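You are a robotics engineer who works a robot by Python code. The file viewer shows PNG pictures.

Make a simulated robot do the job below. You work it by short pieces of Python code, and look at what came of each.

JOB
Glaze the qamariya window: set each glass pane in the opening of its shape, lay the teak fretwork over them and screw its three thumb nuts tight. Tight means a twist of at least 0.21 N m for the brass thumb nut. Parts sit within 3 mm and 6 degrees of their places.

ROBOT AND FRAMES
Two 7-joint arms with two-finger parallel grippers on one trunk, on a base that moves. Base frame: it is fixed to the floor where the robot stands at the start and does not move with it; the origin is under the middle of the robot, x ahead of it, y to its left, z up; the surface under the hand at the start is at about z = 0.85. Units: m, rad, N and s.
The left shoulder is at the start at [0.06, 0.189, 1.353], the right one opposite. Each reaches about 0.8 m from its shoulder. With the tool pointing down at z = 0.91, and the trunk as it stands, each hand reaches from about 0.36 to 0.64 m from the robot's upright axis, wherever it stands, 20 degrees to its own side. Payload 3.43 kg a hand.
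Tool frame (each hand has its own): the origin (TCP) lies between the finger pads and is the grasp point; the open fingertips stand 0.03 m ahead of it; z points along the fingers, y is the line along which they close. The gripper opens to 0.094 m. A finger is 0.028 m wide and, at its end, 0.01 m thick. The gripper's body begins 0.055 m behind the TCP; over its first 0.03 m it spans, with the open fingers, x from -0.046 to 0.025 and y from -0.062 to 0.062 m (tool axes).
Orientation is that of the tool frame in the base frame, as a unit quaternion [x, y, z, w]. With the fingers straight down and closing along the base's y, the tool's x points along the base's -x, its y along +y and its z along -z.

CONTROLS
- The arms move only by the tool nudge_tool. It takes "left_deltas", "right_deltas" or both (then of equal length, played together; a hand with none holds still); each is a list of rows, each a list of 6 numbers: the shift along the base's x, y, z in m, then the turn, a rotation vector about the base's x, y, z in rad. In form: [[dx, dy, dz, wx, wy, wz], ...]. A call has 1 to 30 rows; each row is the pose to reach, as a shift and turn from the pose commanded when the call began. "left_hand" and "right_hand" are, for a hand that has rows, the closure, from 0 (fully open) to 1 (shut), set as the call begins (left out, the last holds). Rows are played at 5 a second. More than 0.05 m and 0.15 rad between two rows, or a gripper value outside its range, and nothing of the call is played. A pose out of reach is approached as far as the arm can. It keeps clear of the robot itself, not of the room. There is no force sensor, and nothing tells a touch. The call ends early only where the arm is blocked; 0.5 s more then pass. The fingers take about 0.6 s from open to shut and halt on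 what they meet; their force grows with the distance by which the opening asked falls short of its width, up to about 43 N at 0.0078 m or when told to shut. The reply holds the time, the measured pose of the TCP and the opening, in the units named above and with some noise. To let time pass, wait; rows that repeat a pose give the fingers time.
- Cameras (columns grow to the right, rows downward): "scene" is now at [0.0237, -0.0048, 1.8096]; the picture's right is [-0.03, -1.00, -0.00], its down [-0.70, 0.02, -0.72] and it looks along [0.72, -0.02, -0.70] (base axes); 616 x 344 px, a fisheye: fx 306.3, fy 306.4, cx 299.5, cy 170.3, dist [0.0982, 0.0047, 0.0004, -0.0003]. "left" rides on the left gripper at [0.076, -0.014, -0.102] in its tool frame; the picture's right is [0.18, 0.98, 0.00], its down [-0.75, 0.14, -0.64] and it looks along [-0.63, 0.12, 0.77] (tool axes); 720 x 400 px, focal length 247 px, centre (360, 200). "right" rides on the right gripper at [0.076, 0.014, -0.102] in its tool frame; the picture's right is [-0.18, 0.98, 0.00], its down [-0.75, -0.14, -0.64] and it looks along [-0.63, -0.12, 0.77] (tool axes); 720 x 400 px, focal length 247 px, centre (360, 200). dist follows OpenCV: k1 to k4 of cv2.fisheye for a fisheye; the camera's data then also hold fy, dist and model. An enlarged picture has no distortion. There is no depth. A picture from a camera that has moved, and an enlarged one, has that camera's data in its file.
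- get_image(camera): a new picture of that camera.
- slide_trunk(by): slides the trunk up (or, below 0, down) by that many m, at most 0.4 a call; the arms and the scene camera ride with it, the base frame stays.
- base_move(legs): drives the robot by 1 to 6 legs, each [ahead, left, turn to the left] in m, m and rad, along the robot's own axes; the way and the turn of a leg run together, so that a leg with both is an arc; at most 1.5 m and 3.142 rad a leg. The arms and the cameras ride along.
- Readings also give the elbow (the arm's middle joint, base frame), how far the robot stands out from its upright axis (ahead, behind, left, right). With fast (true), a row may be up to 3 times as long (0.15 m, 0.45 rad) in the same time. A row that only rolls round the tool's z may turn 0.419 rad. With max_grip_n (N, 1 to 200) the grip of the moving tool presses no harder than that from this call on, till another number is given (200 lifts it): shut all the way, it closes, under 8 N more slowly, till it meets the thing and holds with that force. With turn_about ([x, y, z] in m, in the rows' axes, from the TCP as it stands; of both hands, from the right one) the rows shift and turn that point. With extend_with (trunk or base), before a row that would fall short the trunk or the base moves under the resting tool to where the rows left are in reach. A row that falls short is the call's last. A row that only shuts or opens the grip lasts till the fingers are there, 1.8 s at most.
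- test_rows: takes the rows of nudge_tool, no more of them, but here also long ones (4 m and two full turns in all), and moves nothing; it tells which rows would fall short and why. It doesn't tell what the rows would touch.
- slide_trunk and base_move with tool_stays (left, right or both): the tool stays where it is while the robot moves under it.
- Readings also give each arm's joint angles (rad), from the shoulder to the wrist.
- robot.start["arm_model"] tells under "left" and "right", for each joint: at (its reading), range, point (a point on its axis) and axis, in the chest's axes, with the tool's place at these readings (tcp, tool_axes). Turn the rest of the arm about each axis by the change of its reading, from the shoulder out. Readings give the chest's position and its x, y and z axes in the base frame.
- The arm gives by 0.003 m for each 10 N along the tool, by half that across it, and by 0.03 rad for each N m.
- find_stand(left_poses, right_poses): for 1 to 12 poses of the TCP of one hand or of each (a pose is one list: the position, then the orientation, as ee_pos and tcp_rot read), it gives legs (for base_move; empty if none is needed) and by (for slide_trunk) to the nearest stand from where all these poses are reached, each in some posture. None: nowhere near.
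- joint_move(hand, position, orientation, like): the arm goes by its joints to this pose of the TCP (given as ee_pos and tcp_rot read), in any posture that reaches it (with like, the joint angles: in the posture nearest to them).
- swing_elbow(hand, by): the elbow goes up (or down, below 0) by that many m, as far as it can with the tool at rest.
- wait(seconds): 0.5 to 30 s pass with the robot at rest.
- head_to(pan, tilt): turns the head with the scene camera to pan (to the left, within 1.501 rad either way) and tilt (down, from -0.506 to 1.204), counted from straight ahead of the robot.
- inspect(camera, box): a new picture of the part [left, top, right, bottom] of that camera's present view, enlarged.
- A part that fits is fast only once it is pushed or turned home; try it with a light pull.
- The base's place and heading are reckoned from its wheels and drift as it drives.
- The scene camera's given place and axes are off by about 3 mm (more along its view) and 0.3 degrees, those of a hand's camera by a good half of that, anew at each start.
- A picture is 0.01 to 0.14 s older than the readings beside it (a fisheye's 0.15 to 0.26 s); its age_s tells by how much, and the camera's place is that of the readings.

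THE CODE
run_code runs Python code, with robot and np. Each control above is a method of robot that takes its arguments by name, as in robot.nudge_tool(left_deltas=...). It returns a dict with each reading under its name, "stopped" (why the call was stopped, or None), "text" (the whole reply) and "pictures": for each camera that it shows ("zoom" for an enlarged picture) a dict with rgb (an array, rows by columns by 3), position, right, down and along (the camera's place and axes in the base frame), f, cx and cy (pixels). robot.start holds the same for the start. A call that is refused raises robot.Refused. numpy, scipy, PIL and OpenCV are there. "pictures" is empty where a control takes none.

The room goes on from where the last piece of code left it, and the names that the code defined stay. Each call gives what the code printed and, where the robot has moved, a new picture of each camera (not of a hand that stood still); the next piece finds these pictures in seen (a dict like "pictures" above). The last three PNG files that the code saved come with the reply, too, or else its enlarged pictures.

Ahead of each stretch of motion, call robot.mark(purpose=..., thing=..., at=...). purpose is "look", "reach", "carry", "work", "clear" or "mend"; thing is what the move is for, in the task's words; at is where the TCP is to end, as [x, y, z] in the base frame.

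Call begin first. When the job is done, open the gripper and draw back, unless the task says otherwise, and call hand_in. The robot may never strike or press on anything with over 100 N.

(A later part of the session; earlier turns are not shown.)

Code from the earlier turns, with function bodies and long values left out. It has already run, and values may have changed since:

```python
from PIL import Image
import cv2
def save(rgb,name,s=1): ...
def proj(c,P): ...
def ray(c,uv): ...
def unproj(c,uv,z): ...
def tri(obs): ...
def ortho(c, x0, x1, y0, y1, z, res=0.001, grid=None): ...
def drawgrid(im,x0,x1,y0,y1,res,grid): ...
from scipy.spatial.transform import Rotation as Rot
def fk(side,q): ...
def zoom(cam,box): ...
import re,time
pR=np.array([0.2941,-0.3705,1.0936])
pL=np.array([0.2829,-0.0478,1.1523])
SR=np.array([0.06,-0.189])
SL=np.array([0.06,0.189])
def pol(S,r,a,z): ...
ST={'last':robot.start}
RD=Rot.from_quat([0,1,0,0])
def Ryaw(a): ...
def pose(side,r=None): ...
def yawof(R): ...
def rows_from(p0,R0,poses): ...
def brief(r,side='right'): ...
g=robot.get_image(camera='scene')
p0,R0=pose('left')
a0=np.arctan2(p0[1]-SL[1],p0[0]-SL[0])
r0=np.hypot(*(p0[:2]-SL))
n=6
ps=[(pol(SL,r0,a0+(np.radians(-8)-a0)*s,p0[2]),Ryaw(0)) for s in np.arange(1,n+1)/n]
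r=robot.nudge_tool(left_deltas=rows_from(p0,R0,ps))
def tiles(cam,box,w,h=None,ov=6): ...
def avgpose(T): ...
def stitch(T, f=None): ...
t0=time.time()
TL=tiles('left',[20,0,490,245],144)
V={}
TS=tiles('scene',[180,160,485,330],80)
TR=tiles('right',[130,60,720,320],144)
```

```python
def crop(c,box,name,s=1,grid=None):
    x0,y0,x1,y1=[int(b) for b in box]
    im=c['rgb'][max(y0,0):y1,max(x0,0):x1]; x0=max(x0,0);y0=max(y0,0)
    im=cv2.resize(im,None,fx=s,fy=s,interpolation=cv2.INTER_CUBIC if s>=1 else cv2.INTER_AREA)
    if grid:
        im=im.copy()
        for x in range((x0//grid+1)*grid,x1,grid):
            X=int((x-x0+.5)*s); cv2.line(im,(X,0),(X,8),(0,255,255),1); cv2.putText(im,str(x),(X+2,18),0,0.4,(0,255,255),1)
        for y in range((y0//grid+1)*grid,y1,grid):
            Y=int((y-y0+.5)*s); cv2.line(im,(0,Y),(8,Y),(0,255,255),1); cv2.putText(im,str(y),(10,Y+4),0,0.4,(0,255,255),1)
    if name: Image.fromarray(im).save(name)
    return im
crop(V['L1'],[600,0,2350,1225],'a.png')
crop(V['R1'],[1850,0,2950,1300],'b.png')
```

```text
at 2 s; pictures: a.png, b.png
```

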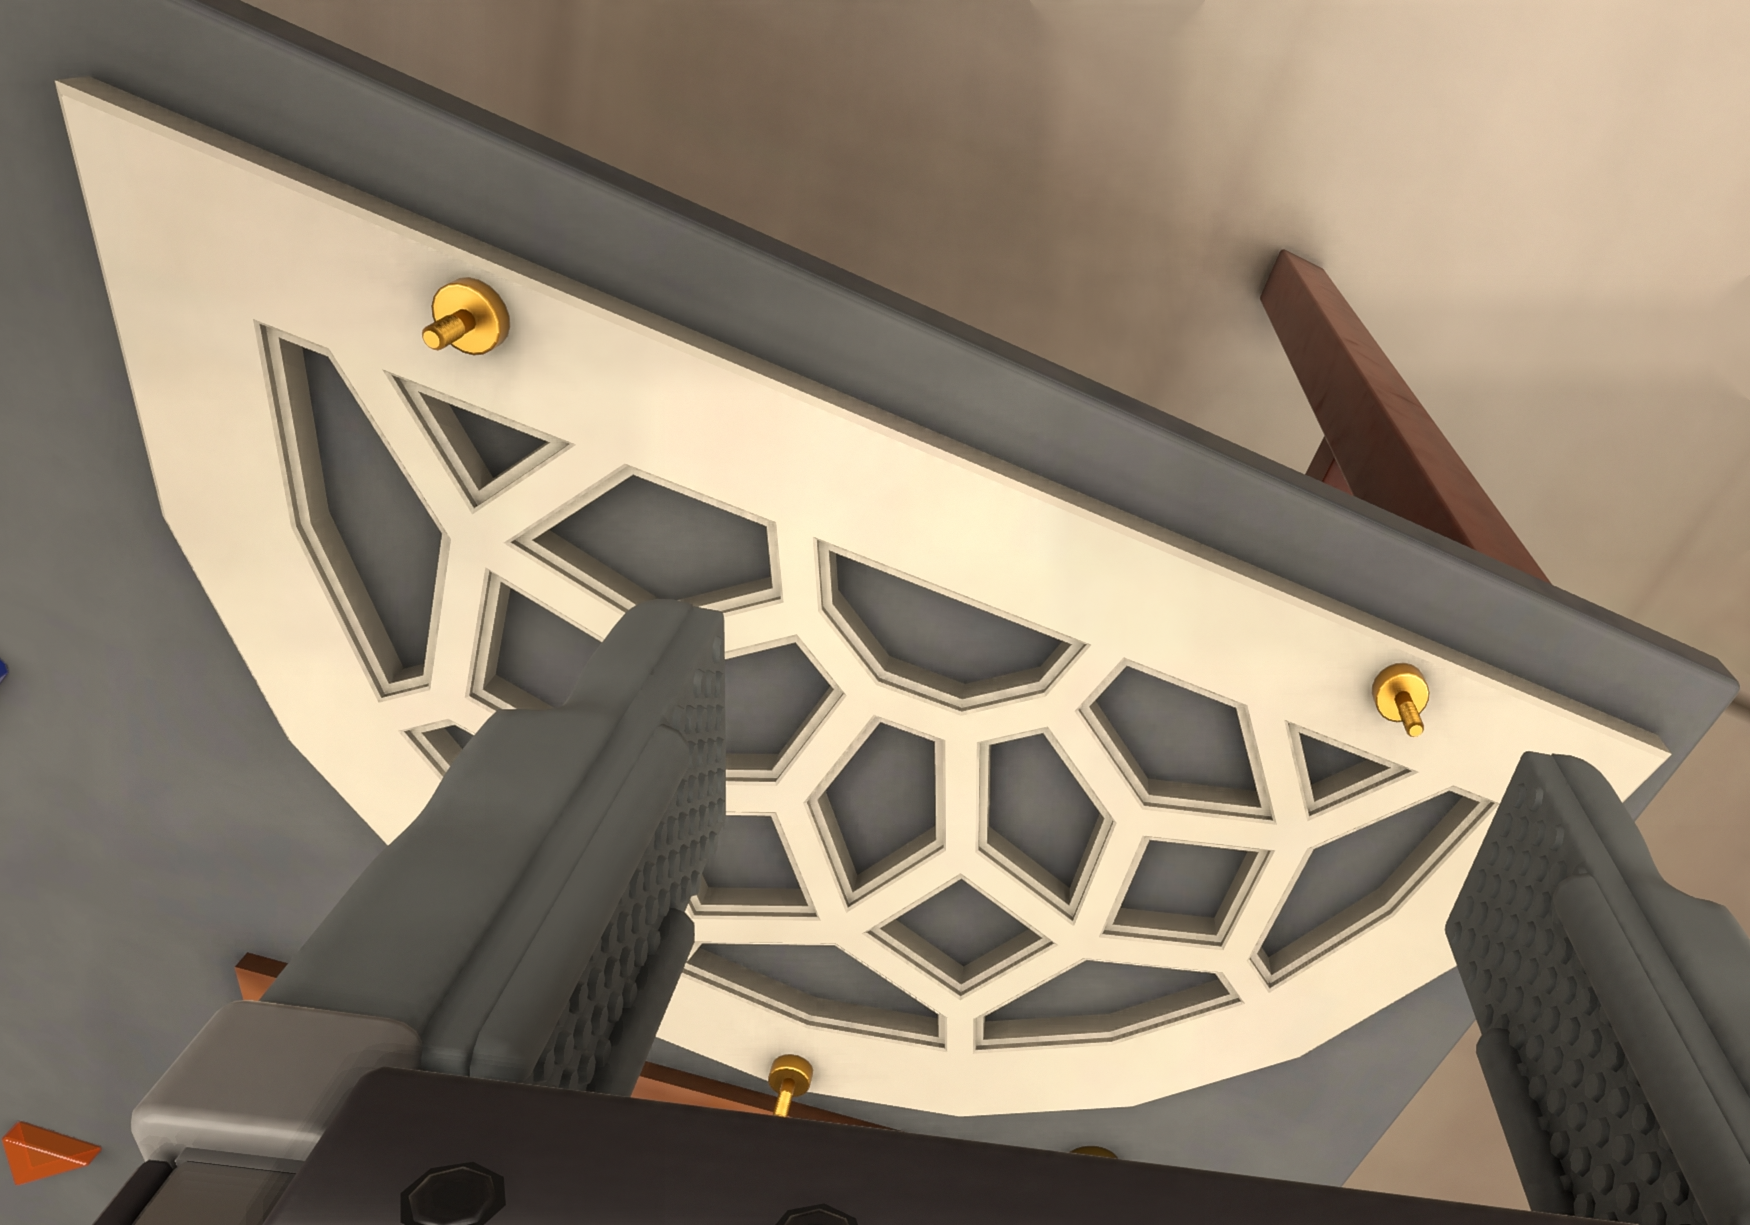

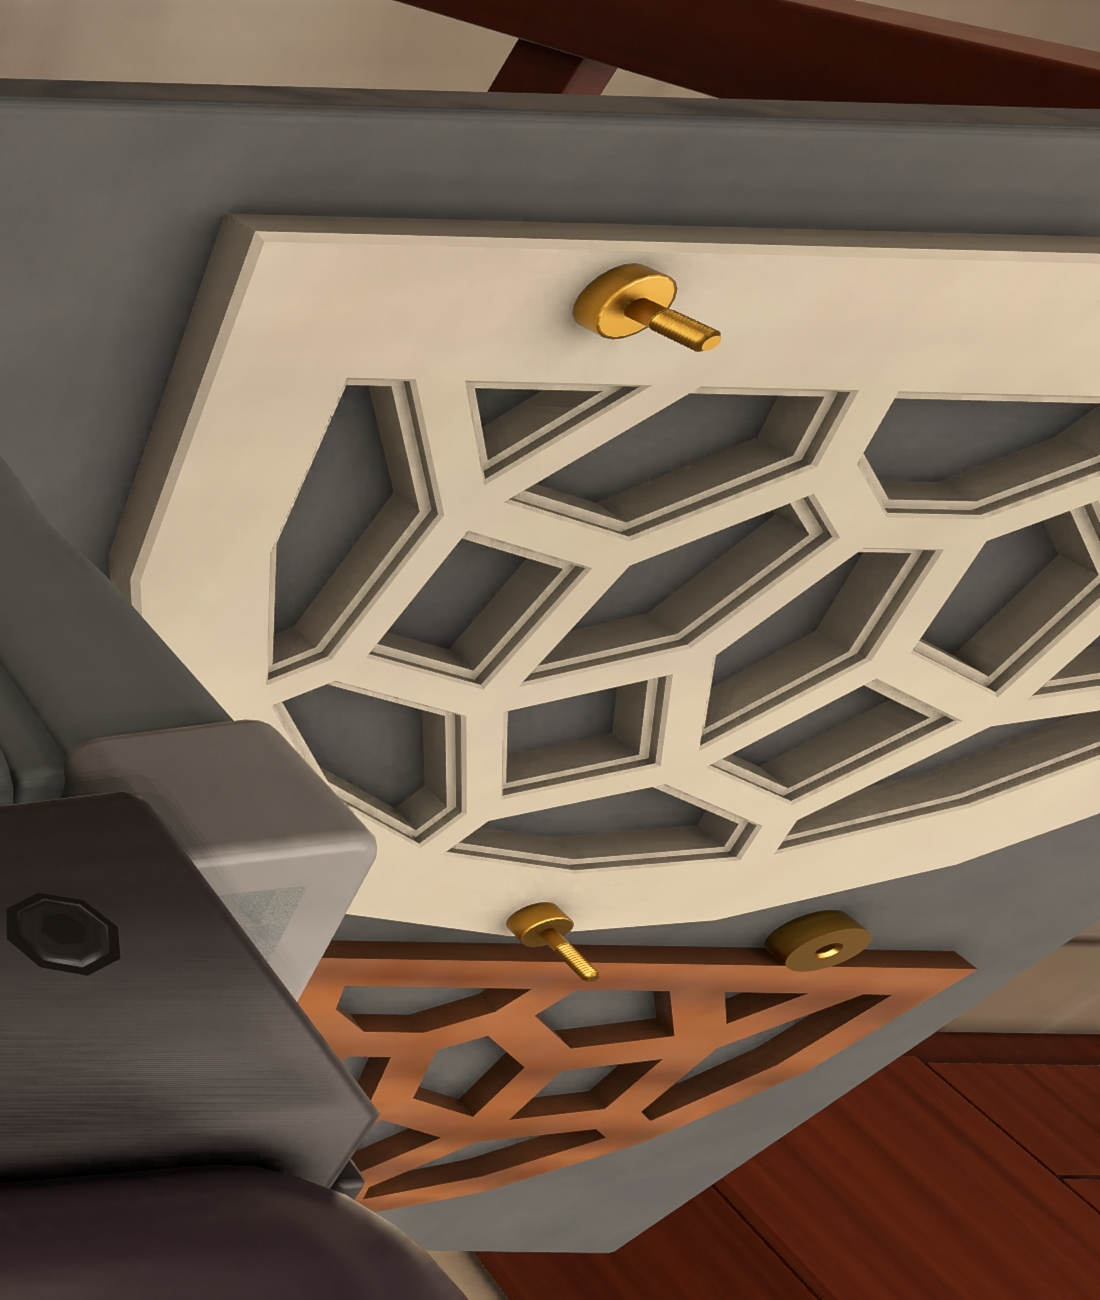

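```python
from scipy.optimize import least_squares
def P2(r,a): a=np.radians(a); return np.array([r*np.cos(a),r*np.sin(a)])
def inset(poly,d):
    poly=np.array(poly); n=len(poly); d=np.broadcast_to(d,(n,))
    e=np.roll(poly,-1,0)-poly; e/=np.linalg.norm(e,axis=1,keepdims=True)
    nr=np.stack([-e[:,1],e[:,0]],1)  # inward for ccw
    c=(nr*poly).sum(1)+d
    return np.array([np.linalg.solve(np.array([nr[i-1],nr[i]]),[c[i-1],c[i]]) for i in range(n)])
def cells(r1,r2,r3,r4,r5,r6):
    C={}
    C['Y']=[P2(r1,a) for a in range(0,181,36)]
    for a in range(18,180,36):
        C['R%d'%a]=[P2(r1,a-18),P2(r2,a-18),P2(r3,a),P2(r2,a+18),P2(r1,a+18)]
        C['G%d'%a]=[P2(r3,a),P2(r4,a-18),P2(r5,a-18),P2(r6,a),P2(r5,a+18),P2(r4,a+18)]
    for a in range(36,180,36): C['B%d'%a]=[P2(r2,a),P2(r3,a-18),P2(r4,a),P2(r3,a+18)]
    C['O0']=[P2(r2,0),P2(r4,0),P2(r3,18)]; C['O180']=[P2(r4,180),P2(r2,180),P2(r3,162)]
    return {k:np.array(v) for k,v in C.items()}
def to_world(W,ab,z):
    # W=(x,y,phi): a-axis (robot's right) has direction phi
    ab=np.asarray(ab,float); c,s=np.cos(W[2]),np.sin(W[2])
    return np.stack([W[0]+c*ab[...,0]-s*ab[...,1],W[1]+s*ab[...,0]+c*ab[...,1],np.broadcast_to(z,ab.shape[:-1])],-1)
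clk={'Y':[(815,537),None,None,(962,712),(1046,693),(1090,643)],
'R18':[(775,521),(627,464),(505,541),None,(783,602)],
'O0':[(574,443),(383,370),(474,511)],
'G18':[(450,537),(331,351),(254,319),(292,524),(381,700),(430,688)],
'R162':[(1078,709),(1142,806),(1275,820),(1248,705),(1125,657)],
'O180':[(1417,770),(1286,720),(1310,817)],
'R126':[(977,741),(977,853),(1074,922),(1116,822),(1047,728)],
'R90':[(876,715),(806,802),(849,911),(945,851),(944,739)],
'B108':[(961,874),(866,931),(961,997),(1056,943)],
'B144':[(1141,836),(1101,935),(1223,945),(1273,850)],
'G126':[(1086,959),(975,1016),(975,1050),(1115,1040),(1243,1001),(1221,972)],
'G162':[(1311,848),(1249,959),(1270,990),(1392,913),(1494,802),(1452,786)]}
clkR={'O0':[(655,386),(466,381),(485,483)],'G18':[(443,516),(414,379),(347,378),None,(267,685),(331,659)],'B36':[(591,566),(467,531),(366,654),(484,689)],'B72':[(671,675),(506,710),(501,798),(660,764)]}
clkS={'O0':[(690,717),(779,735),(743,677)],'B36':[(686,549),(667,616),(746,646),(755,577)],'B72':[(571,484),(596,540),(667,528),(641,469)],'G18':[(758,661),(804,738),(837,744),(834,649),(802,566),(776,579)]}
def res(x):
    C=cells(*x[4:10]); out=[]
    for cl,v,off,w in [(clk,'L1',600,1),(clkR,'R1',1850,1),(clkS,'S1',0,0.1)]:
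      for k,pts in cl.items():
        uv=proj(V[v],to_world(x[:3],inset(C[k],x[10]),x[3]))
        for u,p in zip(uv,pts):
            if p: out+=list(w*(u-np.array(p)-[off,0]))
    return np.array(out)
s=least_squares(res,[0.465,0.135,np.radians(-102),0.865,0.06,0.12,0.155,0.19,0.22,0.22,0.005])
print(s.x.round(4),np.degrees(s.x[2])); print(s.fun.reshape(-1,2).round(0).tolist())
X0=s.x.copy()
```

```text
[ 0.462   0.1161 -1.7736  0.8634  0.055   0.1082  0.1551  0.1864  0.2153
  0.2153  0.0059] -101.61829987062907
[[-1.0, 0.0], [-1.0, 1.0], [-1.0, 1.0], [-0.0, 1.0], [0.0, 1.0], [-2.0, -0.0], [0.0, 1.0], [-0.0, -1.0], [-0.0, 1.0], [2.0, 1.0], [-2.0, 1.0], [-0.0, 1.0], [-2.0, -2.0], [2.0, 2.0], [2.0, 3.0], [-1.0, 0.0], [-0.0, 0.0], [-2.0, 1.0], [1.0, 1.0], [1.0, 3.0], [-2.0, -0.0], [-1.0, 0.0], [0.0, 1.0], [-0.0, -0.0], [-1.0, 2.0], [1.0, 1.0], [-0.0, -2.0], [-0.0, 2.0], [-0.0, -0.0], [0.0, -2.0], [-1.0, -1.0], [-1.0, 0.0], [-2.0, -0.0], [0.0, -2.0], [0.0, 0.0], [-0.0, -1.0], [-2.0, 2.0], [-0.0, 1.0], [1.0, 1.0], [3.0, -1.0], [-1.0, 1.0], [-0.0, 3.0], [1.0, -0.0], [-2.0, -2.0], [-0.0, 2.0], [-1.0, 1.0], [-3.0, 3.0], [1.0, 1.0], [1.0, -1.0], [-3.0, 0.0], [-1.0, 0.0], [-1.0, 0.0], [1.0, 1.0], [4.0, 0.0], [2.0, -1.0], [-8.0, -3.0], [-1.0, -1.0], [-1.0, -1.0], [-1.0, -3.0], [-2.0, 0.0], [-1.0, 0.0], [2.0, -3.0], [1.0, -2.0], [0.0, -1.0], [0.0, -2.0], [3.0, 1.0], [1.0, -3.0], [3.0, -4.0], [0.0, -1.0], [5.0, -3.0], [3.0, -2.0], [-1.0, 0.0], [-1.0, 0.0], [-1.0, -0.0], [-3.0, 7.0], [6.0, 3.0], [0.0, -7.0], [-8.0, -3.0], [1.0, 6.0], [6.0, -1.0], [-3.0, -6.0], [-8.0, 1.0], [-1.0, 0.0], [-1.0, 0.0], [-1.0, 0.0], [-1.0, 0.0], [-1.0, 0.0], [-1.0, -0.0]]
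at 2 s; pictures: none, as the robot has not moved
```

```python
from scipy.ndimage import map_coordinates, gaussian_filter1d
def sample(c,P,ch=None):
    uv=proj(c,P).astype(np.float32); sh=uv.shape[:-1]; uv=uv.reshape(-1,1,2) if uv.ndim!=3 else uv
    out=cv2.remap(c['rgb'],uv[...,0],uv[...,1],cv2.INTER_LINEAR).astype(float)
    return out.reshape(sh+(3,))
def edge_profile(c,A,B,offs,t0=0.25,t1=0.75,n=16):
    e=(B-A)/np.linalg.norm(B-A); nr=np.array([-e[1],e[0],0])
    ts=np.linspace(t0,t1,n)
    P=A+ts[:,None,None]*(B-A)+offs[None,:,None]*nr
    S=sample(c,P); M=A+(t0+t1)/2*(B-A); d=M-c['position']
    slope=(d@nr)/(-d[2])   # >0: ray runs inward as it sinks (near side)
    return S.mean(0),S.std(0).mean(),slope,M,nr
def win_obs(c,W,z,G,hw,skip=(),rng=0.003,thr=0.035):
    C=cells(*G); obs=[]; offs=np.arange(-rng-0.002,rng+0.001,0.00005)
    for k in C:
        if k in skip: continue
        poly=to_world(W,inset(C[k],hw),z)
        for i in range(len(poly)):
            A,B=poly[i],poly[(i+1)%len(poly)]
            L=np.linalg.norm(B-A); m=min(0.3,0.007/L)
            for t0,t1 in ([(m,0.5),(0.5,1-m)] if L>0.03 else [(m,1-m)]):
                pr,sd,sl,M,nr=edge_profile(c,A,B,offs,t0,t1)
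                g=pr.mean(1); base=g[:30].mean()
                if base<120 or g[:30].std()>2.5 or sd>9 or pr[:30,0].mean()<pr[:30,2].mean()+12 or pr[:30,2].mean()<0.55*pr[:30,0].mean(): continue
                idx=np.where(g[30:]<base*(1-thr))[0]
                if len(idx)==0: continue
                j=idx[0]+30
                px=np.linalg.norm(proj(c,M+nr*0.001)-proj(c,M)); wj=max(2,int(2.0/px/0.05))
                dg=-np.gradient(gaussian_filter1d(g,1.0)); 
                while j+1<len(g)-1 and dg[j+1]>dg[j]: j+=1
                while j>1 and dg[j-1]>dg[j]: j-=1
                obs.append(dict(k=k,i=i,uv=proj(c,M+nr*offs[j]),off=offs[j],slope=sl,px=px))
    return obs
def line_res(c,A,B,uv):
    a,b=proj(c,A),proj(c,B); e=(b-a)/np.linalg.norm(b-a,axis=-1,keepdims=True)
    d=uv-a; return e[...,0]*d[...,1]-e[...,1]*d[...,0]
def win_res(c,W,z,G,hw,obs):
    C=cells(*G); Pw={k:to_world(W,inset(C[k],hw),z) for k in set(o['k'] for o in obs)}
    A=np.array([Pw[o['k']][o['i']] for o in obs]); B=np.array([Pw[o['k']][(o['i']+1)%len(Pw[o['k']])] for o in obs])
    return line_res(c,A,B,np.array([o['uv'] for o in obs]))
def pert(c,d):
    R=Rot.from_rotvec(d[3:6]); e=dict(c); e['position']=c['position']+d[:3]
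    for k in ('right','down','along'): e[k]=R.apply(c[k])
    return e
x=np.r_[X0,np.zeros(18)]; names=['L1','R1','S1']
for it in range(3):
    cams={v:pert(V[v],x[11+6*i:17+6*i]) for i,v in enumerate(names)}
    OB={v:win_obs(cams[v],x[:3],x[3],x[4:10],x[10],rng=0.003 if it==0 else 0.002) for v in names}
    def res(x):
        out=[win_res(pert(V[v],x[11+6*i:17+6*i]),x[:3],x[3],x[4:10],x[10],OB[v]) for i,v in enumerate(names)]
        pr=[x[11+6*i:17+6*i]/(np.array([.001]*3+[.0017]*3)*(2 if v[0]=='S' else 1)) for i,v in enumerate(names)]
        return np.concatenate(out+pr)
    s=least_squares(res,x,loss='soft_l1',f_scale=0.7,x_scale=0.001); x=s.x
    print([len(OB[v]) for v in names],np.median(abs(s.fun)),x[:11].round(5))
print(x[11:].reshape(3,6).round(4))
W0=x[:3].copy();ZW=x[3];GEO=x[4:10].copy();HW=x[10]
cams={v:pert(V[v],x[11+6*i:17+6*i]) for i,v in enumerate(names)}
# profiles against slope
offs=np.arange(-0.003,0.016,0.00002); rowsP=[]
C=cells(*GEO)
for v in ['L1','R1']:
    good=set((o['k'],o['i']) for o in OB[v])
    for k,i in good:
        poly=to_world(W0,inset(C[k],HW),ZW); A,B=poly[i],poly[(i+1)%len(poly)]
        if np.linalg.norm(B-A)<0.03: continue
        pr,sd,sl,M,nr=edge_profile(cams[v],A,B,offs,0.42,0.58); rowsP.append((sl,pr))
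im=np.zeros((900,len(offs),3),np.uint8)
for sl,pr in rowsP:
    y=int((sl+2)*300)
    if 3<y<896: im[y-3:y+4]=pr
for mm in range(-2,16): 
    X=int((mm*0.001+0.003)/0.00002); cv2.line(im,(X,0),(X,10),(0,255,255),1); cv2.putText(im,str(mm),(X+2,22),0,0.45,(0,255,255),1)
for sl in np.arange(-1.75,1,0.25): cv2.putText(im,'%.2f'%sl,(2,int((sl+2)*300)+4),0,0.45,(255,0,0),1)
save(im,'a.png')
```

```text
[119, 96, 53] 0.10082082115184754 [ 0.46214  0.11571 -1.77804  0.86376  0.05514  0.10827  0.155    0.18648
  0.21567  0.2156   0.00553]
[121, 96, 101] 0.11520304257915148 [ 0.46205  0.11562 -1.77812  0.86388  0.05513  0.10826  0.15493  0.18641
  0.21558  0.21549  0.00553]
[121, 96, 101] 0.10986275550152413 [ 0.46203  0.11558 -1.77803  0.86394  0.05512  0.10825  0.15491  0.18641
  0.21548  0.21551  0.00553]
[[ 0.0003 -0.0002  0.0005  0.0008  0.0011 -0.0034]
 [-0.0001 -0.0001 -0.0003 -0.0015 -0.0011  0.0027]
 [-0.0009  0.0011 -0.0006  0.001   0.0007  0.0023]]
at 2 s; pictures: a.png
```

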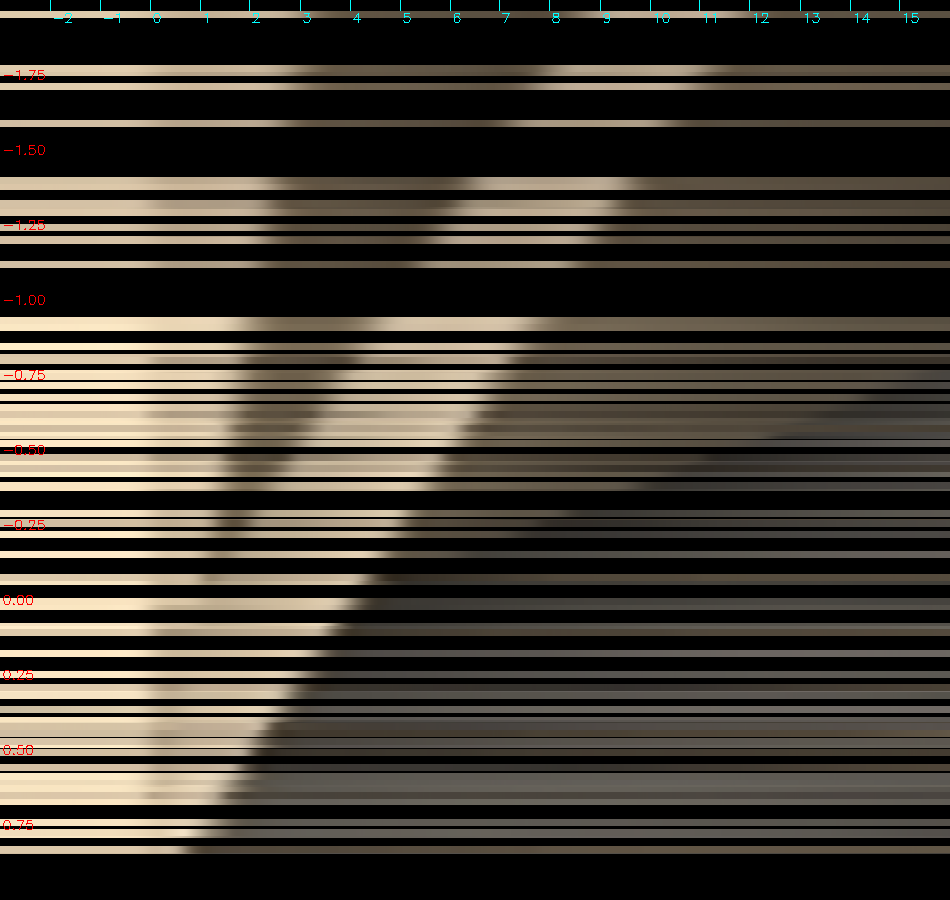

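```python
def centroid(p):
    x,y=p[:,0],p[:,1]; x1,y1=np.roll(x,-1),np.roll(y,-1); a=x*y1-x1*y
    return np.array([((x+x1)*a).sum(),((y+y1)*a).sum()])/(3*a.sum())
CELL=cells(*GEO)
def cell_angle(k): return {'Y':90,'O0':0,'O180':180}.get(k) if k in('Y','O0','O180') else int(k[1:])
def rot2(a): return np.array([[np.cos(a),-np.sin(a)],[np.sin(a),np.cos(a)]])
REFC={'Y':'Y','R':'R90','G':'G90','B':'B72','O':'O0','P':'O180'}
def cell_frame(k):
    # centre (window frame) and angle of the pane's own x axis (radial outward)
    return centroid(inset(CELL[k],0.008)),np.radians(cell_angle(k))
def shape(t,ins):
    k=REFC[t]; c,a=cell_frame(k)
    return (inset(CELL[k],ins)-c)@rot2(a)
for t in REFC: 
    sh=shape(t,0.008); print(t,(sh*1000).round(1).tolist(),(np.linalg.norm(np.roll(sh,-1,0)-sh,axis=1)*1000).round(1))
def chroma(rgb):
    f=rgb.astype(np.float32); return (f.max(-1)-f.min(-1))/(f.max(-1)+15)
def colmask(rgb,t):
    hsv=cv2.cvtColor(rgb,cv2.COLOR_RGB2HSV); h=hsv[...,0].astype(int); s=hsv[...,1]; v=hsv[...,2]
    rg={'Y':(18,32),'R':(170,185),'G':(55,90),'B':(105,130),'O':(6,17),'P':(6,17)}[t]
    return ((((h>=rg[0])&(h<=rg[1]))|((h+180>=rg[0])&(h+180<=rg[1])))&(s>125)&(v>25))
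save(ortho(cams['S1'],0.25,1.05,-0.8,0.45,0.853,res=0.0008,grid=0.05),'a.png')
crop(V['R1'],[0,0,1900,1000],'b.png')
```

```text
Y [[-15.6, -44.1], [3.8, -37.8], [20.8, -14.4], [20.8, 14.4], [3.8, 37.8], [-15.6, 44.1]] [20.5 28.9 28.9 28.9 20.5 88.2]
R [[-35.3, -11.2], [6.1, -24.7], [44.4, 0.0], [6.1, 24.7], [-35.3, 11.2]] [43.5 45.6 45.6 43.5 22.4]
G [[-24.6, 0.0], [-4.7, -51.2], [10.4, -56.1], [19.3, 0.0], [10.4, 56.1], [-4.7, 51.2]] [54.9 15.9 56.8 56.8 15.9 54.9]
B [[-28.7, -0.0], [-0.0, -35.2], [28.8, 0.0], [-0.0, 35.2]] [45.5 45.5 45.5 45.5]
O [[-22.2, -9.1], [22.2, -9.1], [-0.0, 18.1]] [44.4 35.1 35.1]
P [[22.2, 9.1], [-22.2, 9.1], [-0.0, -18.1]] [44.4 35.1 35.1]
at 2 s; pictures: a.png, b.png
```

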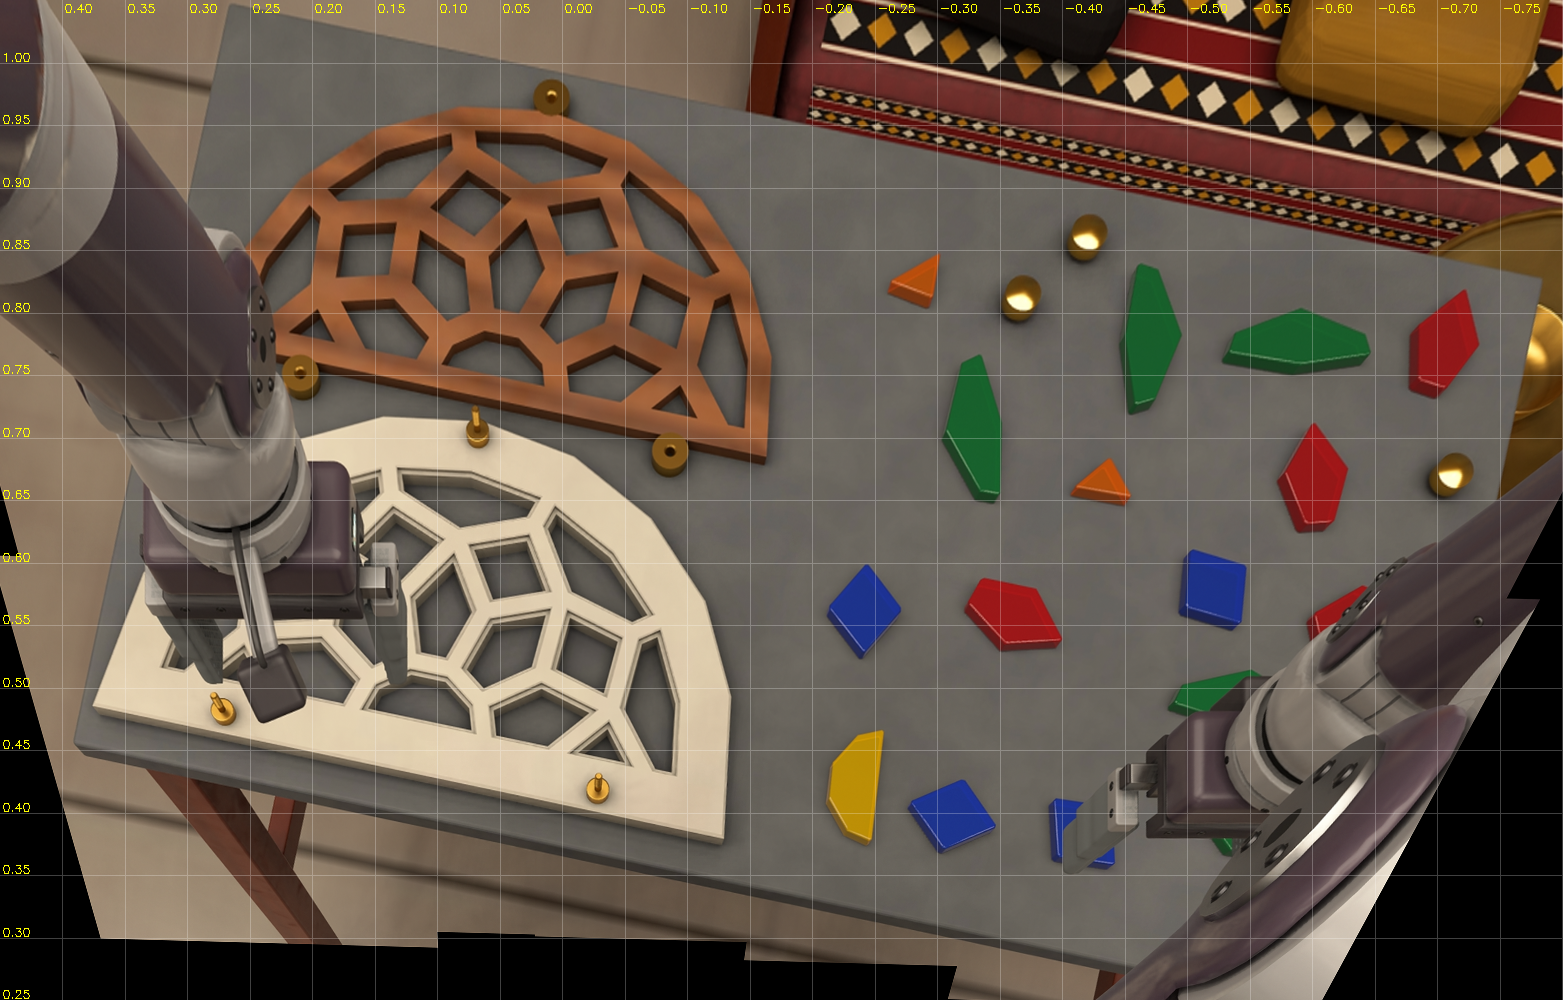

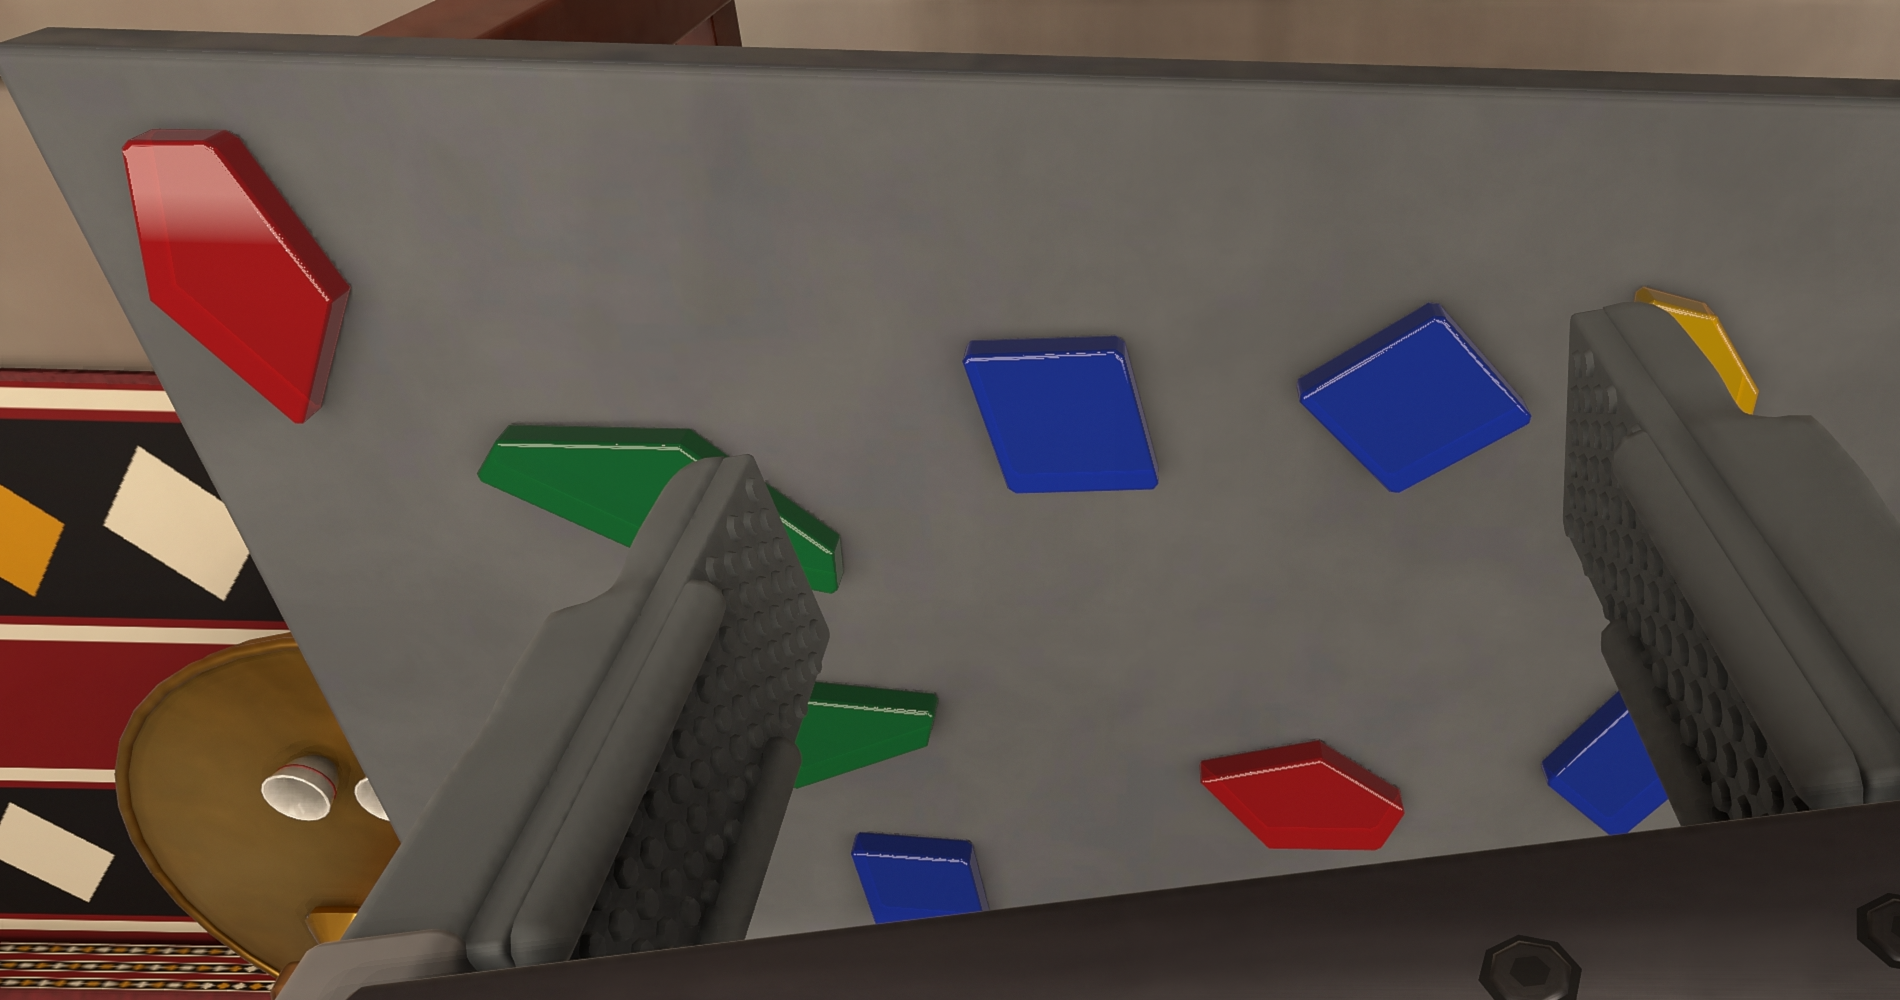

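```python
def cell_angle(k): return 90 if k[0] in 'YO' else int(k[1:])
REFC={'Y':'Y','R':'R90','G':'G90','B':'B72','O':'O0'}
def prism(t,pose3,zb,th,ins):
    p=shape(t,ins)@rot2(pose3[2]).T+pose3[:2]
    return np.c_[p,np.full(len(p),zb)],np.c_[p,np.full(len(p),zb+th)]
def sil_edges(c,bot,top):
    # per side: the edge that makes the outline (top or bottom)
    out=[]; n=len(bot); up=top[0]-bot[0]; up=up/np.linalg.norm(up)
    for i in range(n):
        j=(i+1)%n; e=bot[j]-bot[i]; no=np.cross(e,up)
        out.append(1 if (c['position']-bot[i])@no<0 else 0)
    return out
def pane_obs(c,t,bot,top,rng=8,only_top=False,step=0.005):
    lv=sil_edges(c,bot,top); obs=[]; n=len(bot); cen=proj(c,(bot.mean(0)+top.mean(0))/2)
    H,Wd=c['rgb'].shape[:2]
    for i in range(n):
        P=top if lv[i] else bot; A,B=P[i],P[(i+1)%n]; L=np.linalg.norm(B-A); m=0.004/L
        if only_top and not lv[i]: continue
        a,b=proj(c,A),proj(c,B); e=(b-a)/np.linalg.norm(b-a); nr=np.array([e[1],-e[0]])
        if nr@(a-cen)<0: nr=-nr
        for s_ in np.linspace(m,1-m,max(2,int(L/step))):
            p=proj(c,A+(B-A)*s_)
            if not(rng+5<p[0]<Wd-rng-5 and rng+5<p[1]<H-rng-5): continue
            o=np.arange(-rng-5,rng+5.01,0.25)
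            uv=(p+o[None,:,None]*nr+np.arange(-2,3)[:,None,None]*e).astype(np.float32)
            S=cv2.remap(c['rgb'],uv[...,0],uv[...,1],cv2.INTER_LINEAR); 
            mk=colmask(S,t).mean(0); S=S.astype(float).mean(0)
            ins=np.where(mk>0.5)[0]
            if len(ins)<4 or ins[-1]>len(o)-18 or ins[-1]<14: continue
            j=ins[-1]; ci=S[j-14:j-8].mean(0); co=S[j+10:j+16].mean(0); d=co-ci
            if np.linalg.norm(d)<20: continue
            g=(S-ci)@d/(d@d); seg=np.clip(g[j-10:j+12],0,1); off=o[j-10]-0.125+0.25*(1-seg).sum()
            obs.append((i,lv[i],p+nr*off))
    return obs
def pane_res(c,bot,top,obs):
    n=len(bot); PP=np.stack([bot,top]); I=np.array([o[0] for o in obs]); Lv=np.array([o[1] for o in obs])
    return line_res(c,PP[Lv,I],PP[Lv,(I+1)%n],np.array([o[2] for o in obs]))
def coarse(c,t,xy,z,half=0.075,win=0.025,yaws=None):
    res_=0.001; im=ortho(c,xy[0]-half,xy[0]+half,xy[1]-half,xy[1]+half,z,res_); m=colmask(im,t).astype(np.float32)
    best=(-1e9,)
    n=int(0.062/res_)
    for a in (np.radians(np.arange(0,360,3)) if yaws is None else yaws):
        sc=np.zeros((2*n+1,2*n+1),np.float32)
        for ins,val in ((0.002,-1),(0.0075,1)):
            p=shape(t,ins)@rot2(a).T; cv2.fillPoly(sc,[np.round((n-p[:,::-1]/res_)*16).astype(np.int32)],val,shift=4)
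        R=cv2.matchTemplate(m,sc,cv2.TM_CCORR); _,mx,_,loc=cv2.minMaxLoc(R)
        if mx>best[0]: best=(mx,xy[0]+half-(loc[1]+n)*res_,xy[1]+half-(loc[0]+n)*res_,a)
    return np.array(best[1:])
init={'Y':(0.423,-0.232),'B1':(0.398,-0.312),'B2':(0.383,-0.415),'B3':(0.562,-0.241),'B4':(0.579,-0.52),'R1':(0.56,-0.358),'R2':(0.666,-0.6),'R3':(0.553,-0.64),'R4':(0.298,-0.632),'R5':(0.775,-0.705),
'G1':(0.708,-0.329),'G2':(0.78,-0.468),'G3':(0.776,-0.588),'G4':(0.49,-0.545),'G5':(0.395,-0.548),'O1':(0.823,-0.285),'O2':(0.662,-0.432)}
vis={'Y':['S1','L1'],'B1':['R1','S1'],'B2':['R1','S1'],'B3':['S1','L1'],'B4':['S1','R1'],'R1':['S1','R1','L1'],'R2':['S1'],'R4':['R1'],'R5':['S1'],'G1':['S1','L1'],'G2':['S1','L1'],'G3':['S1'],'G5':['R1'],'O1':['S1','L1'],'O2':['S1','L1']}
PAN={k:coarse(cams[v[0]],k[0],init[k],0.853) for k,v in vis.items()}
keys=list(vis)
x=np.r_[[0.848,0.010,0.008],np.concatenate([PAN[k] for k in keys]),np.zeros(18)]
xw=np.r_[W0,ZW]; x=np.r_[x,xw]
def unpack(x): return x[0],x[1],x[2],{k:x[3+3*i:6+3*i] for i,k in enumerate(keys)},{v:pert(V[v],x[3+3*len(keys)+6*i:][:6]) for i,v in enumerate(names)},x[-4:]
for it in range(4):
    zb,th,ins,PP,cs,xw=unpack(x)
    if it==0: cs=cams
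    PO={(k,v):pane_obs(cs[v],k[0],*prism(k[0],PP[k],zb,th,ins),rng=[12,8,5,4][it]) for k in keys for v in vis[k]}
    def res(x):
        zb,th,ins,PP,cs,xw=unpack(x); out=[]
        for (k,v),o in PO.items():
            if o: out.append(pane_res(cs[v],*prism(k[0],PP[k],zb,th,ins),o))
        out+=[2*win_res(cs[v],xw[:3],xw[3],GEO,HW,OB[v]) for v in names]
        out+=[x[3+3*len(keys)+6*i:][:6]/(np.array([.001]*3+[.0017]*3)*(2 if v[0]=='S' else 1)) for i,v in enumerate(names)]
        return np.concatenate(out)
    s=least_squares(res,x,loss='soft_l1',f_scale=0.5,x_scale=0.001,max_nfev=25); x=s.x
    print(len(s.fun),np.median(abs(s.fun)),x[:3].round(5),x[-4:].round(5))
zb,th,ins,PAN,cams,xw=unpack(x)
print(x[3+3*len(keys):-4].reshape(3,6).round(4))
for k in PAN: print(k,PAN[k][:2].round(4),round(np.degrees(PAN[k][2]),1),[(v,len(PO[k,v]),round(float(np.median(abs(pane_res(cams[v],*prism(k[0],PAN[k],zb,th,ins),PO[k,v])))),2)) for v in vis[k] if PO[k,v]])
```

```text
1214 0.6391134087079902 [0.84717 0.01194 0.00828] [ 0.46464  0.11525 -1.78168  0.86391]
1169 0.39051524144167615 [0.84705 0.01224 0.00832] [ 0.46229  0.11562 -1.77865  0.86375]
1148 0.33758157217718643 [0.84725 0.01219 0.00828] [ 0.46229  0.1156  -1.77878  0.86382]
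1147 0.31515108170411565 [0.84744 0.01206 0.0082 ] [ 0.46229  0.11556 -1.77883  0.86384]
[[ 0.0007  0.      0.0005  0.0008  0.0012 -0.0045]
 [-0.0002  0.0001 -0.0001 -0.0019 -0.0011  0.0021]
 [-0.0017 -0.0003 -0.0019  0.0026 -0.0005  0.0022]]
Y [ 0.4217 -0.2341] 83.4 [('S1', 38, 0.78), ('L1', 35, 0.17)]
B1 [ 0.3972 -0.3103] 163.9 [('R1', 30, 0.18), ('S1', 32, 0.64)]
B2 [ 0.3831 -0.4146] 132.3 [('R1', 24, 0.18), ('S1', 17, 5.44)]
B3 [ 0.5602 -0.2405] 87.9 [('S1', 32, 0.86), ('L1', 32, 0.22)]
B4 [ 0.5771 -0.5198] 121.6 [('S1', 32, 0.87), ('R1', 25, 1.59)]
R1 [ 0.5569 -0.3582] 240.3 [('S1', 38, 0.64), ('R1', 38, 0.28), ('L1', 25, 0.13)]
R2 [ 0.6623 -0.5991] 2.2 [('S1', 38, 0.25)]
R4 [ 0.2996 -0.6326] 154.1 [('R1', 20, 0.08)]
R5 [ 0.7713 -0.7018] 341.6 [('S1', 38, 0.49)]
G1 [ 0.7051 -0.3295] 277.7 [('S1', 48, 0.51), ('L1', 38, 0.06)]
G2 [ 0.7779 -0.4674] 88.1 [('S1', 47, 1.03), ('L1', 47, 0.46)]
G3 [ 0.7745 -0.5841] 182.2 [('S1', 48, 1.09)]
G5 [ 0.3889 -0.5439] 327.1 [('R1', 23, 0.13)]
O1 [ 0.8223 -0.2873] 80.2 [('S1', 18, 0.1), ('L1', 16, 0.06)]
O2 [ 0.6639 -0.4311] 217.6 [('S1', 16, 1.02), ('L1', 16, 0.76)]
at 2 s; pictures: none, as the robot has not moved
```

```python
W0=xw[:3].copy(); ZW=xw[3]; ZT=ZW-0.016
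def montage(items,name,cols=3):
    ims=[crop(c,[p[0]-h,p[1]-h,p[0]+h,p[1]+h],None,s=500/(2*h),grid=g) for c,p,h,g in items]
    ims=[cv2.copyMakeBorder(i[:500,:500],0,max(0,500-i.shape[0]),0,max(0,500-i.shape[1]),cv2.BORDER_CONSTANT) for i in ims]
    while len(ims)%cols: ims.append(np.zeros_like(ims[0]))
    Image.fromarray(np.vstack([np.hstack(ims[i:i+cols]) for i in range(0,len(ims),cols)])).save(name)
montage([(V['R1'],(2495,310),100,20),(V['L1'],(1065,320),62.5,20),(V['L1'],(2003,700),50,20),(V['R1'],(2403,940),62.5,20),(V['R1'],(2668,940),62.5,20),(V['S1'],(797,386),31.25,10)],'a.png')
nn=[(0.812,-0.367),(0.858,-0.42)]
montage([(V['L1'],proj(cams['L1'],[*nn[0],0.855]),50,20),(V['S1'],(1149,243),31.25,10),(V['S1'],(1671,385),31.25,10),(V['S1'],(582,368),31.25,10),(V['S1'],(731,764),31.25,10),(V['S1'],(661,106),31.25,10)],'b.png')
```

```text
at 2 s; pictures: a.png, b.png
```

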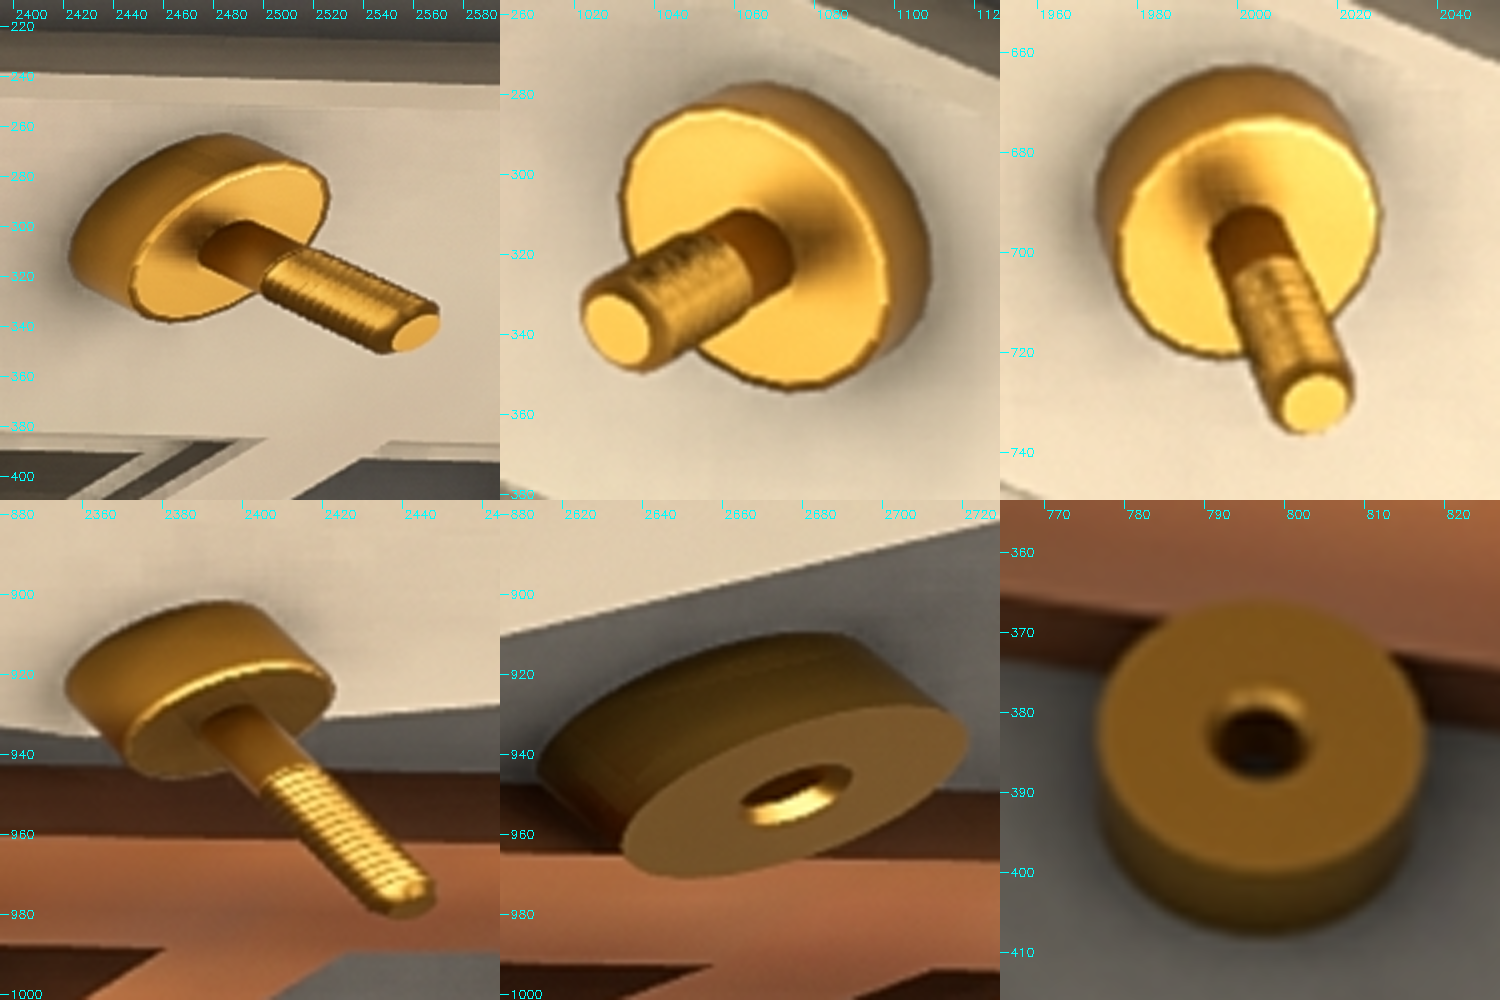

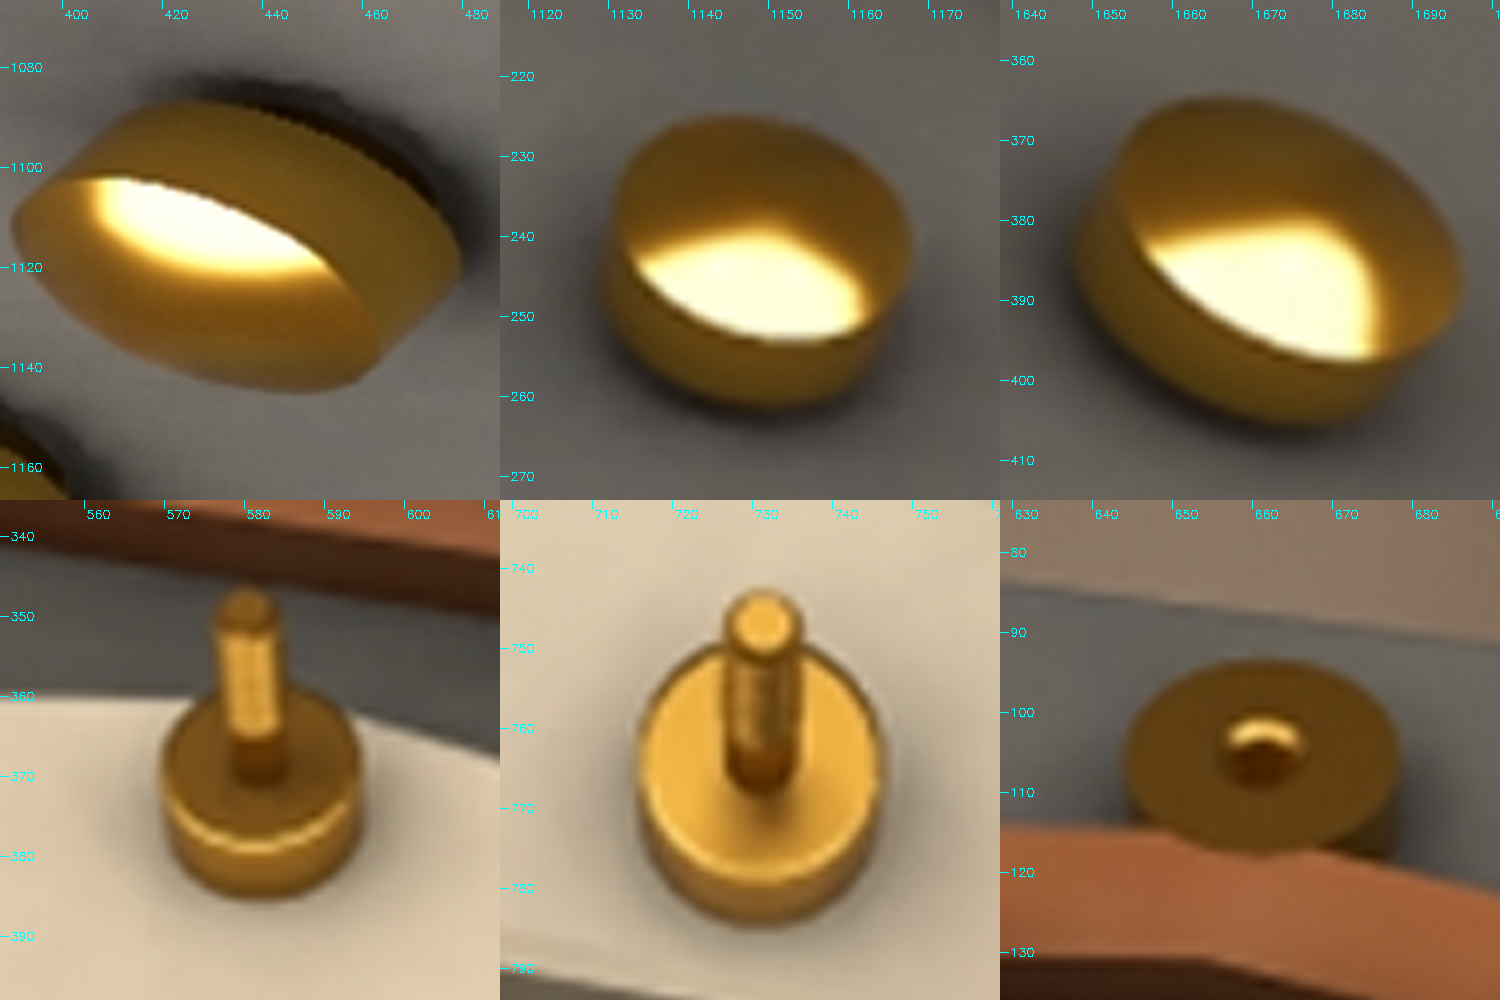

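```python
def to_win(W,P): return (np.asarray(P)[...,:2]-W[:2])@rot2(W[2])
c=cams
for nm,o in {'tipR':[('R1',(2560.5,342.5)),('L1',(1030.5,339.5)),('S1',(731.3,747))],'colR':[('R1',(2486,306.5)),('L1',(1065,318.8)),('S1',(731,764))],
 'tipA':[('R1',(2441.5,977)),('S1',(580.3,349))],'colA':[('R1',(2397,931.5)),('S1',(582.3,368.5))],'lugL':[('R1',(2678.3,949.3)),('S1',(392.5,322.5))],
 'nut1rim':[('L1',(427,1122)),('S1',(1149.5,239))]}.items():
    P,e=tri([(c[v],p) for v,p in o]); print(nm,P.round(4),to_win(W0,P).round(4),round(P[2]-ZW,4),np.round(e,4))
for z,p in [(ZW+.033,(2015.3,730)),(ZW+.008,(2002,697))]: print(to_win(W0,unproj(c['L1'],p,z)))
def dia(cc,p,q,z): return np.linalg.norm(unproj(cc,p,z)-unproj(cc,q,z))
print('collar',dia(c['L1'],(1976,697),(2028.5,697),ZW+.008),'stud',dia(c['L1'],(2002.5,726),(2023.5,726),ZW+.031),dia(c['L1'],(2008.5,730),(2021.5,730),ZW+.033))
print('lug',dia(c['S1'],(776.5,383),(817.5,383),ZT+.012),dia(c['S1'],(790,383),(804,383),ZT+.012))
print('nut',dia(c['S1'],(1130.7,237),(1168.2,241),ZT+.015))
for nm,p in {'lugR':(797,383),'lugA':(661.3,105.5),'lugL':(392.5,322.5)}.items(): print(nm,unproj(c['S1'],p,ZT+.012).round(4))
for nm,p in {'N1':(1149.5,239),'N2':(1202,191),'N3':(1674.5,381)}.items(): print(nm,unproj(c['S1'],p,ZT+.016).round(4))
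# fingers in the right camera
pr,Rr=pose('right')
def tool_cam(c,p,R):
    e=dict(c); Ri=R.inv(); e['position']=Ri.apply(c['position']-p)
    for k in('right','down','along'): e[k]=Ri.apply(c[k])
    return e
tc=tool_cam(V['R1'],pr,Rr); print({k:np.round(v,4) for k,v in tc.items() if k in('position','right','down','along')})
im=V['R1']['rgb'].copy()
w=ST['last']['right_width']/2
for sg in(1,-1):
    for zz,col in((0.03,(255,0,0)),(0.024,(0,255,0)),(0.0,(0,255,255))):
        P=np.array([[-.014,sg*w,zz],[.014,sg*w,zz],[.014,sg*(w+.01),zz],[-.014,sg*(w+.01),zz]])
        cv2.polylines(im,[np.round(proj(tc,P)*16).astype(np.int32)],True,col,1,cv2.LINE_AA,4)
e=dict(rgb=im); a=crop(e,[520,400,900,900],None,2,50); b=crop(e,[1500,250,1880,750],None,2,50); save(np.hstack([a,b]),'a.png')
```

```text
tipR [ 0.4117 -0.0274  0.8951] [ 0.1503 -0.02  ] 0.0313 [0.0001 0.0001 0.    ]
colR [ 0.4115 -0.0274  0.8721] [ 0.1504 -0.0202] 0.0083 [0.     0.     0.0001]
tipA [0.6933 0.0671 0.8944] [-0.0003  0.236 ] 0.0306 [0.0003 0.0003]
colA [0.6928 0.0669 0.8721] [0.     0.2356] 0.0082 [0.0003 0.0003]
lugL [0.7482 0.2089 0.8579] [-0.1504  0.2605] -0.006 [0.0002 0.0002]
nut1rim [ 0.8075 -0.3647  0.8622] [0.3986 0.4369] -0.0016 [0.0004 0.0004]
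[-0.14944364 -0.02083109]
[-0.15030584 -0.02020276]
collar 0.01772268276878642 stud 0.006776265859730821 0.004181261628932917
lug 0.02913825543556531 0.00994964817768002
nut 0.02823858687722396
lugR [ 0.685  -0.0852  0.8598]
lugA [0.9661 0.0089 0.8598]
lugL [0.7469 0.2084 0.8598]
N1 [ 0.8066 -0.364   0.8638]
N2 [ 0.8543 -0.4165  0.8638]
N3 [ 0.6658 -0.7052  0.8638]
{'position': array([ 0.077 ,  0.0132, -0.1016]), 'right': array([-0.1833,  0.983 , -0.0014]), 'down': array([-0.7548, -0.1417, -0.6404]), 'along': array([-0.6298, -0.1164,  0.768 ])}
at 2 s; pictures: a.png
```

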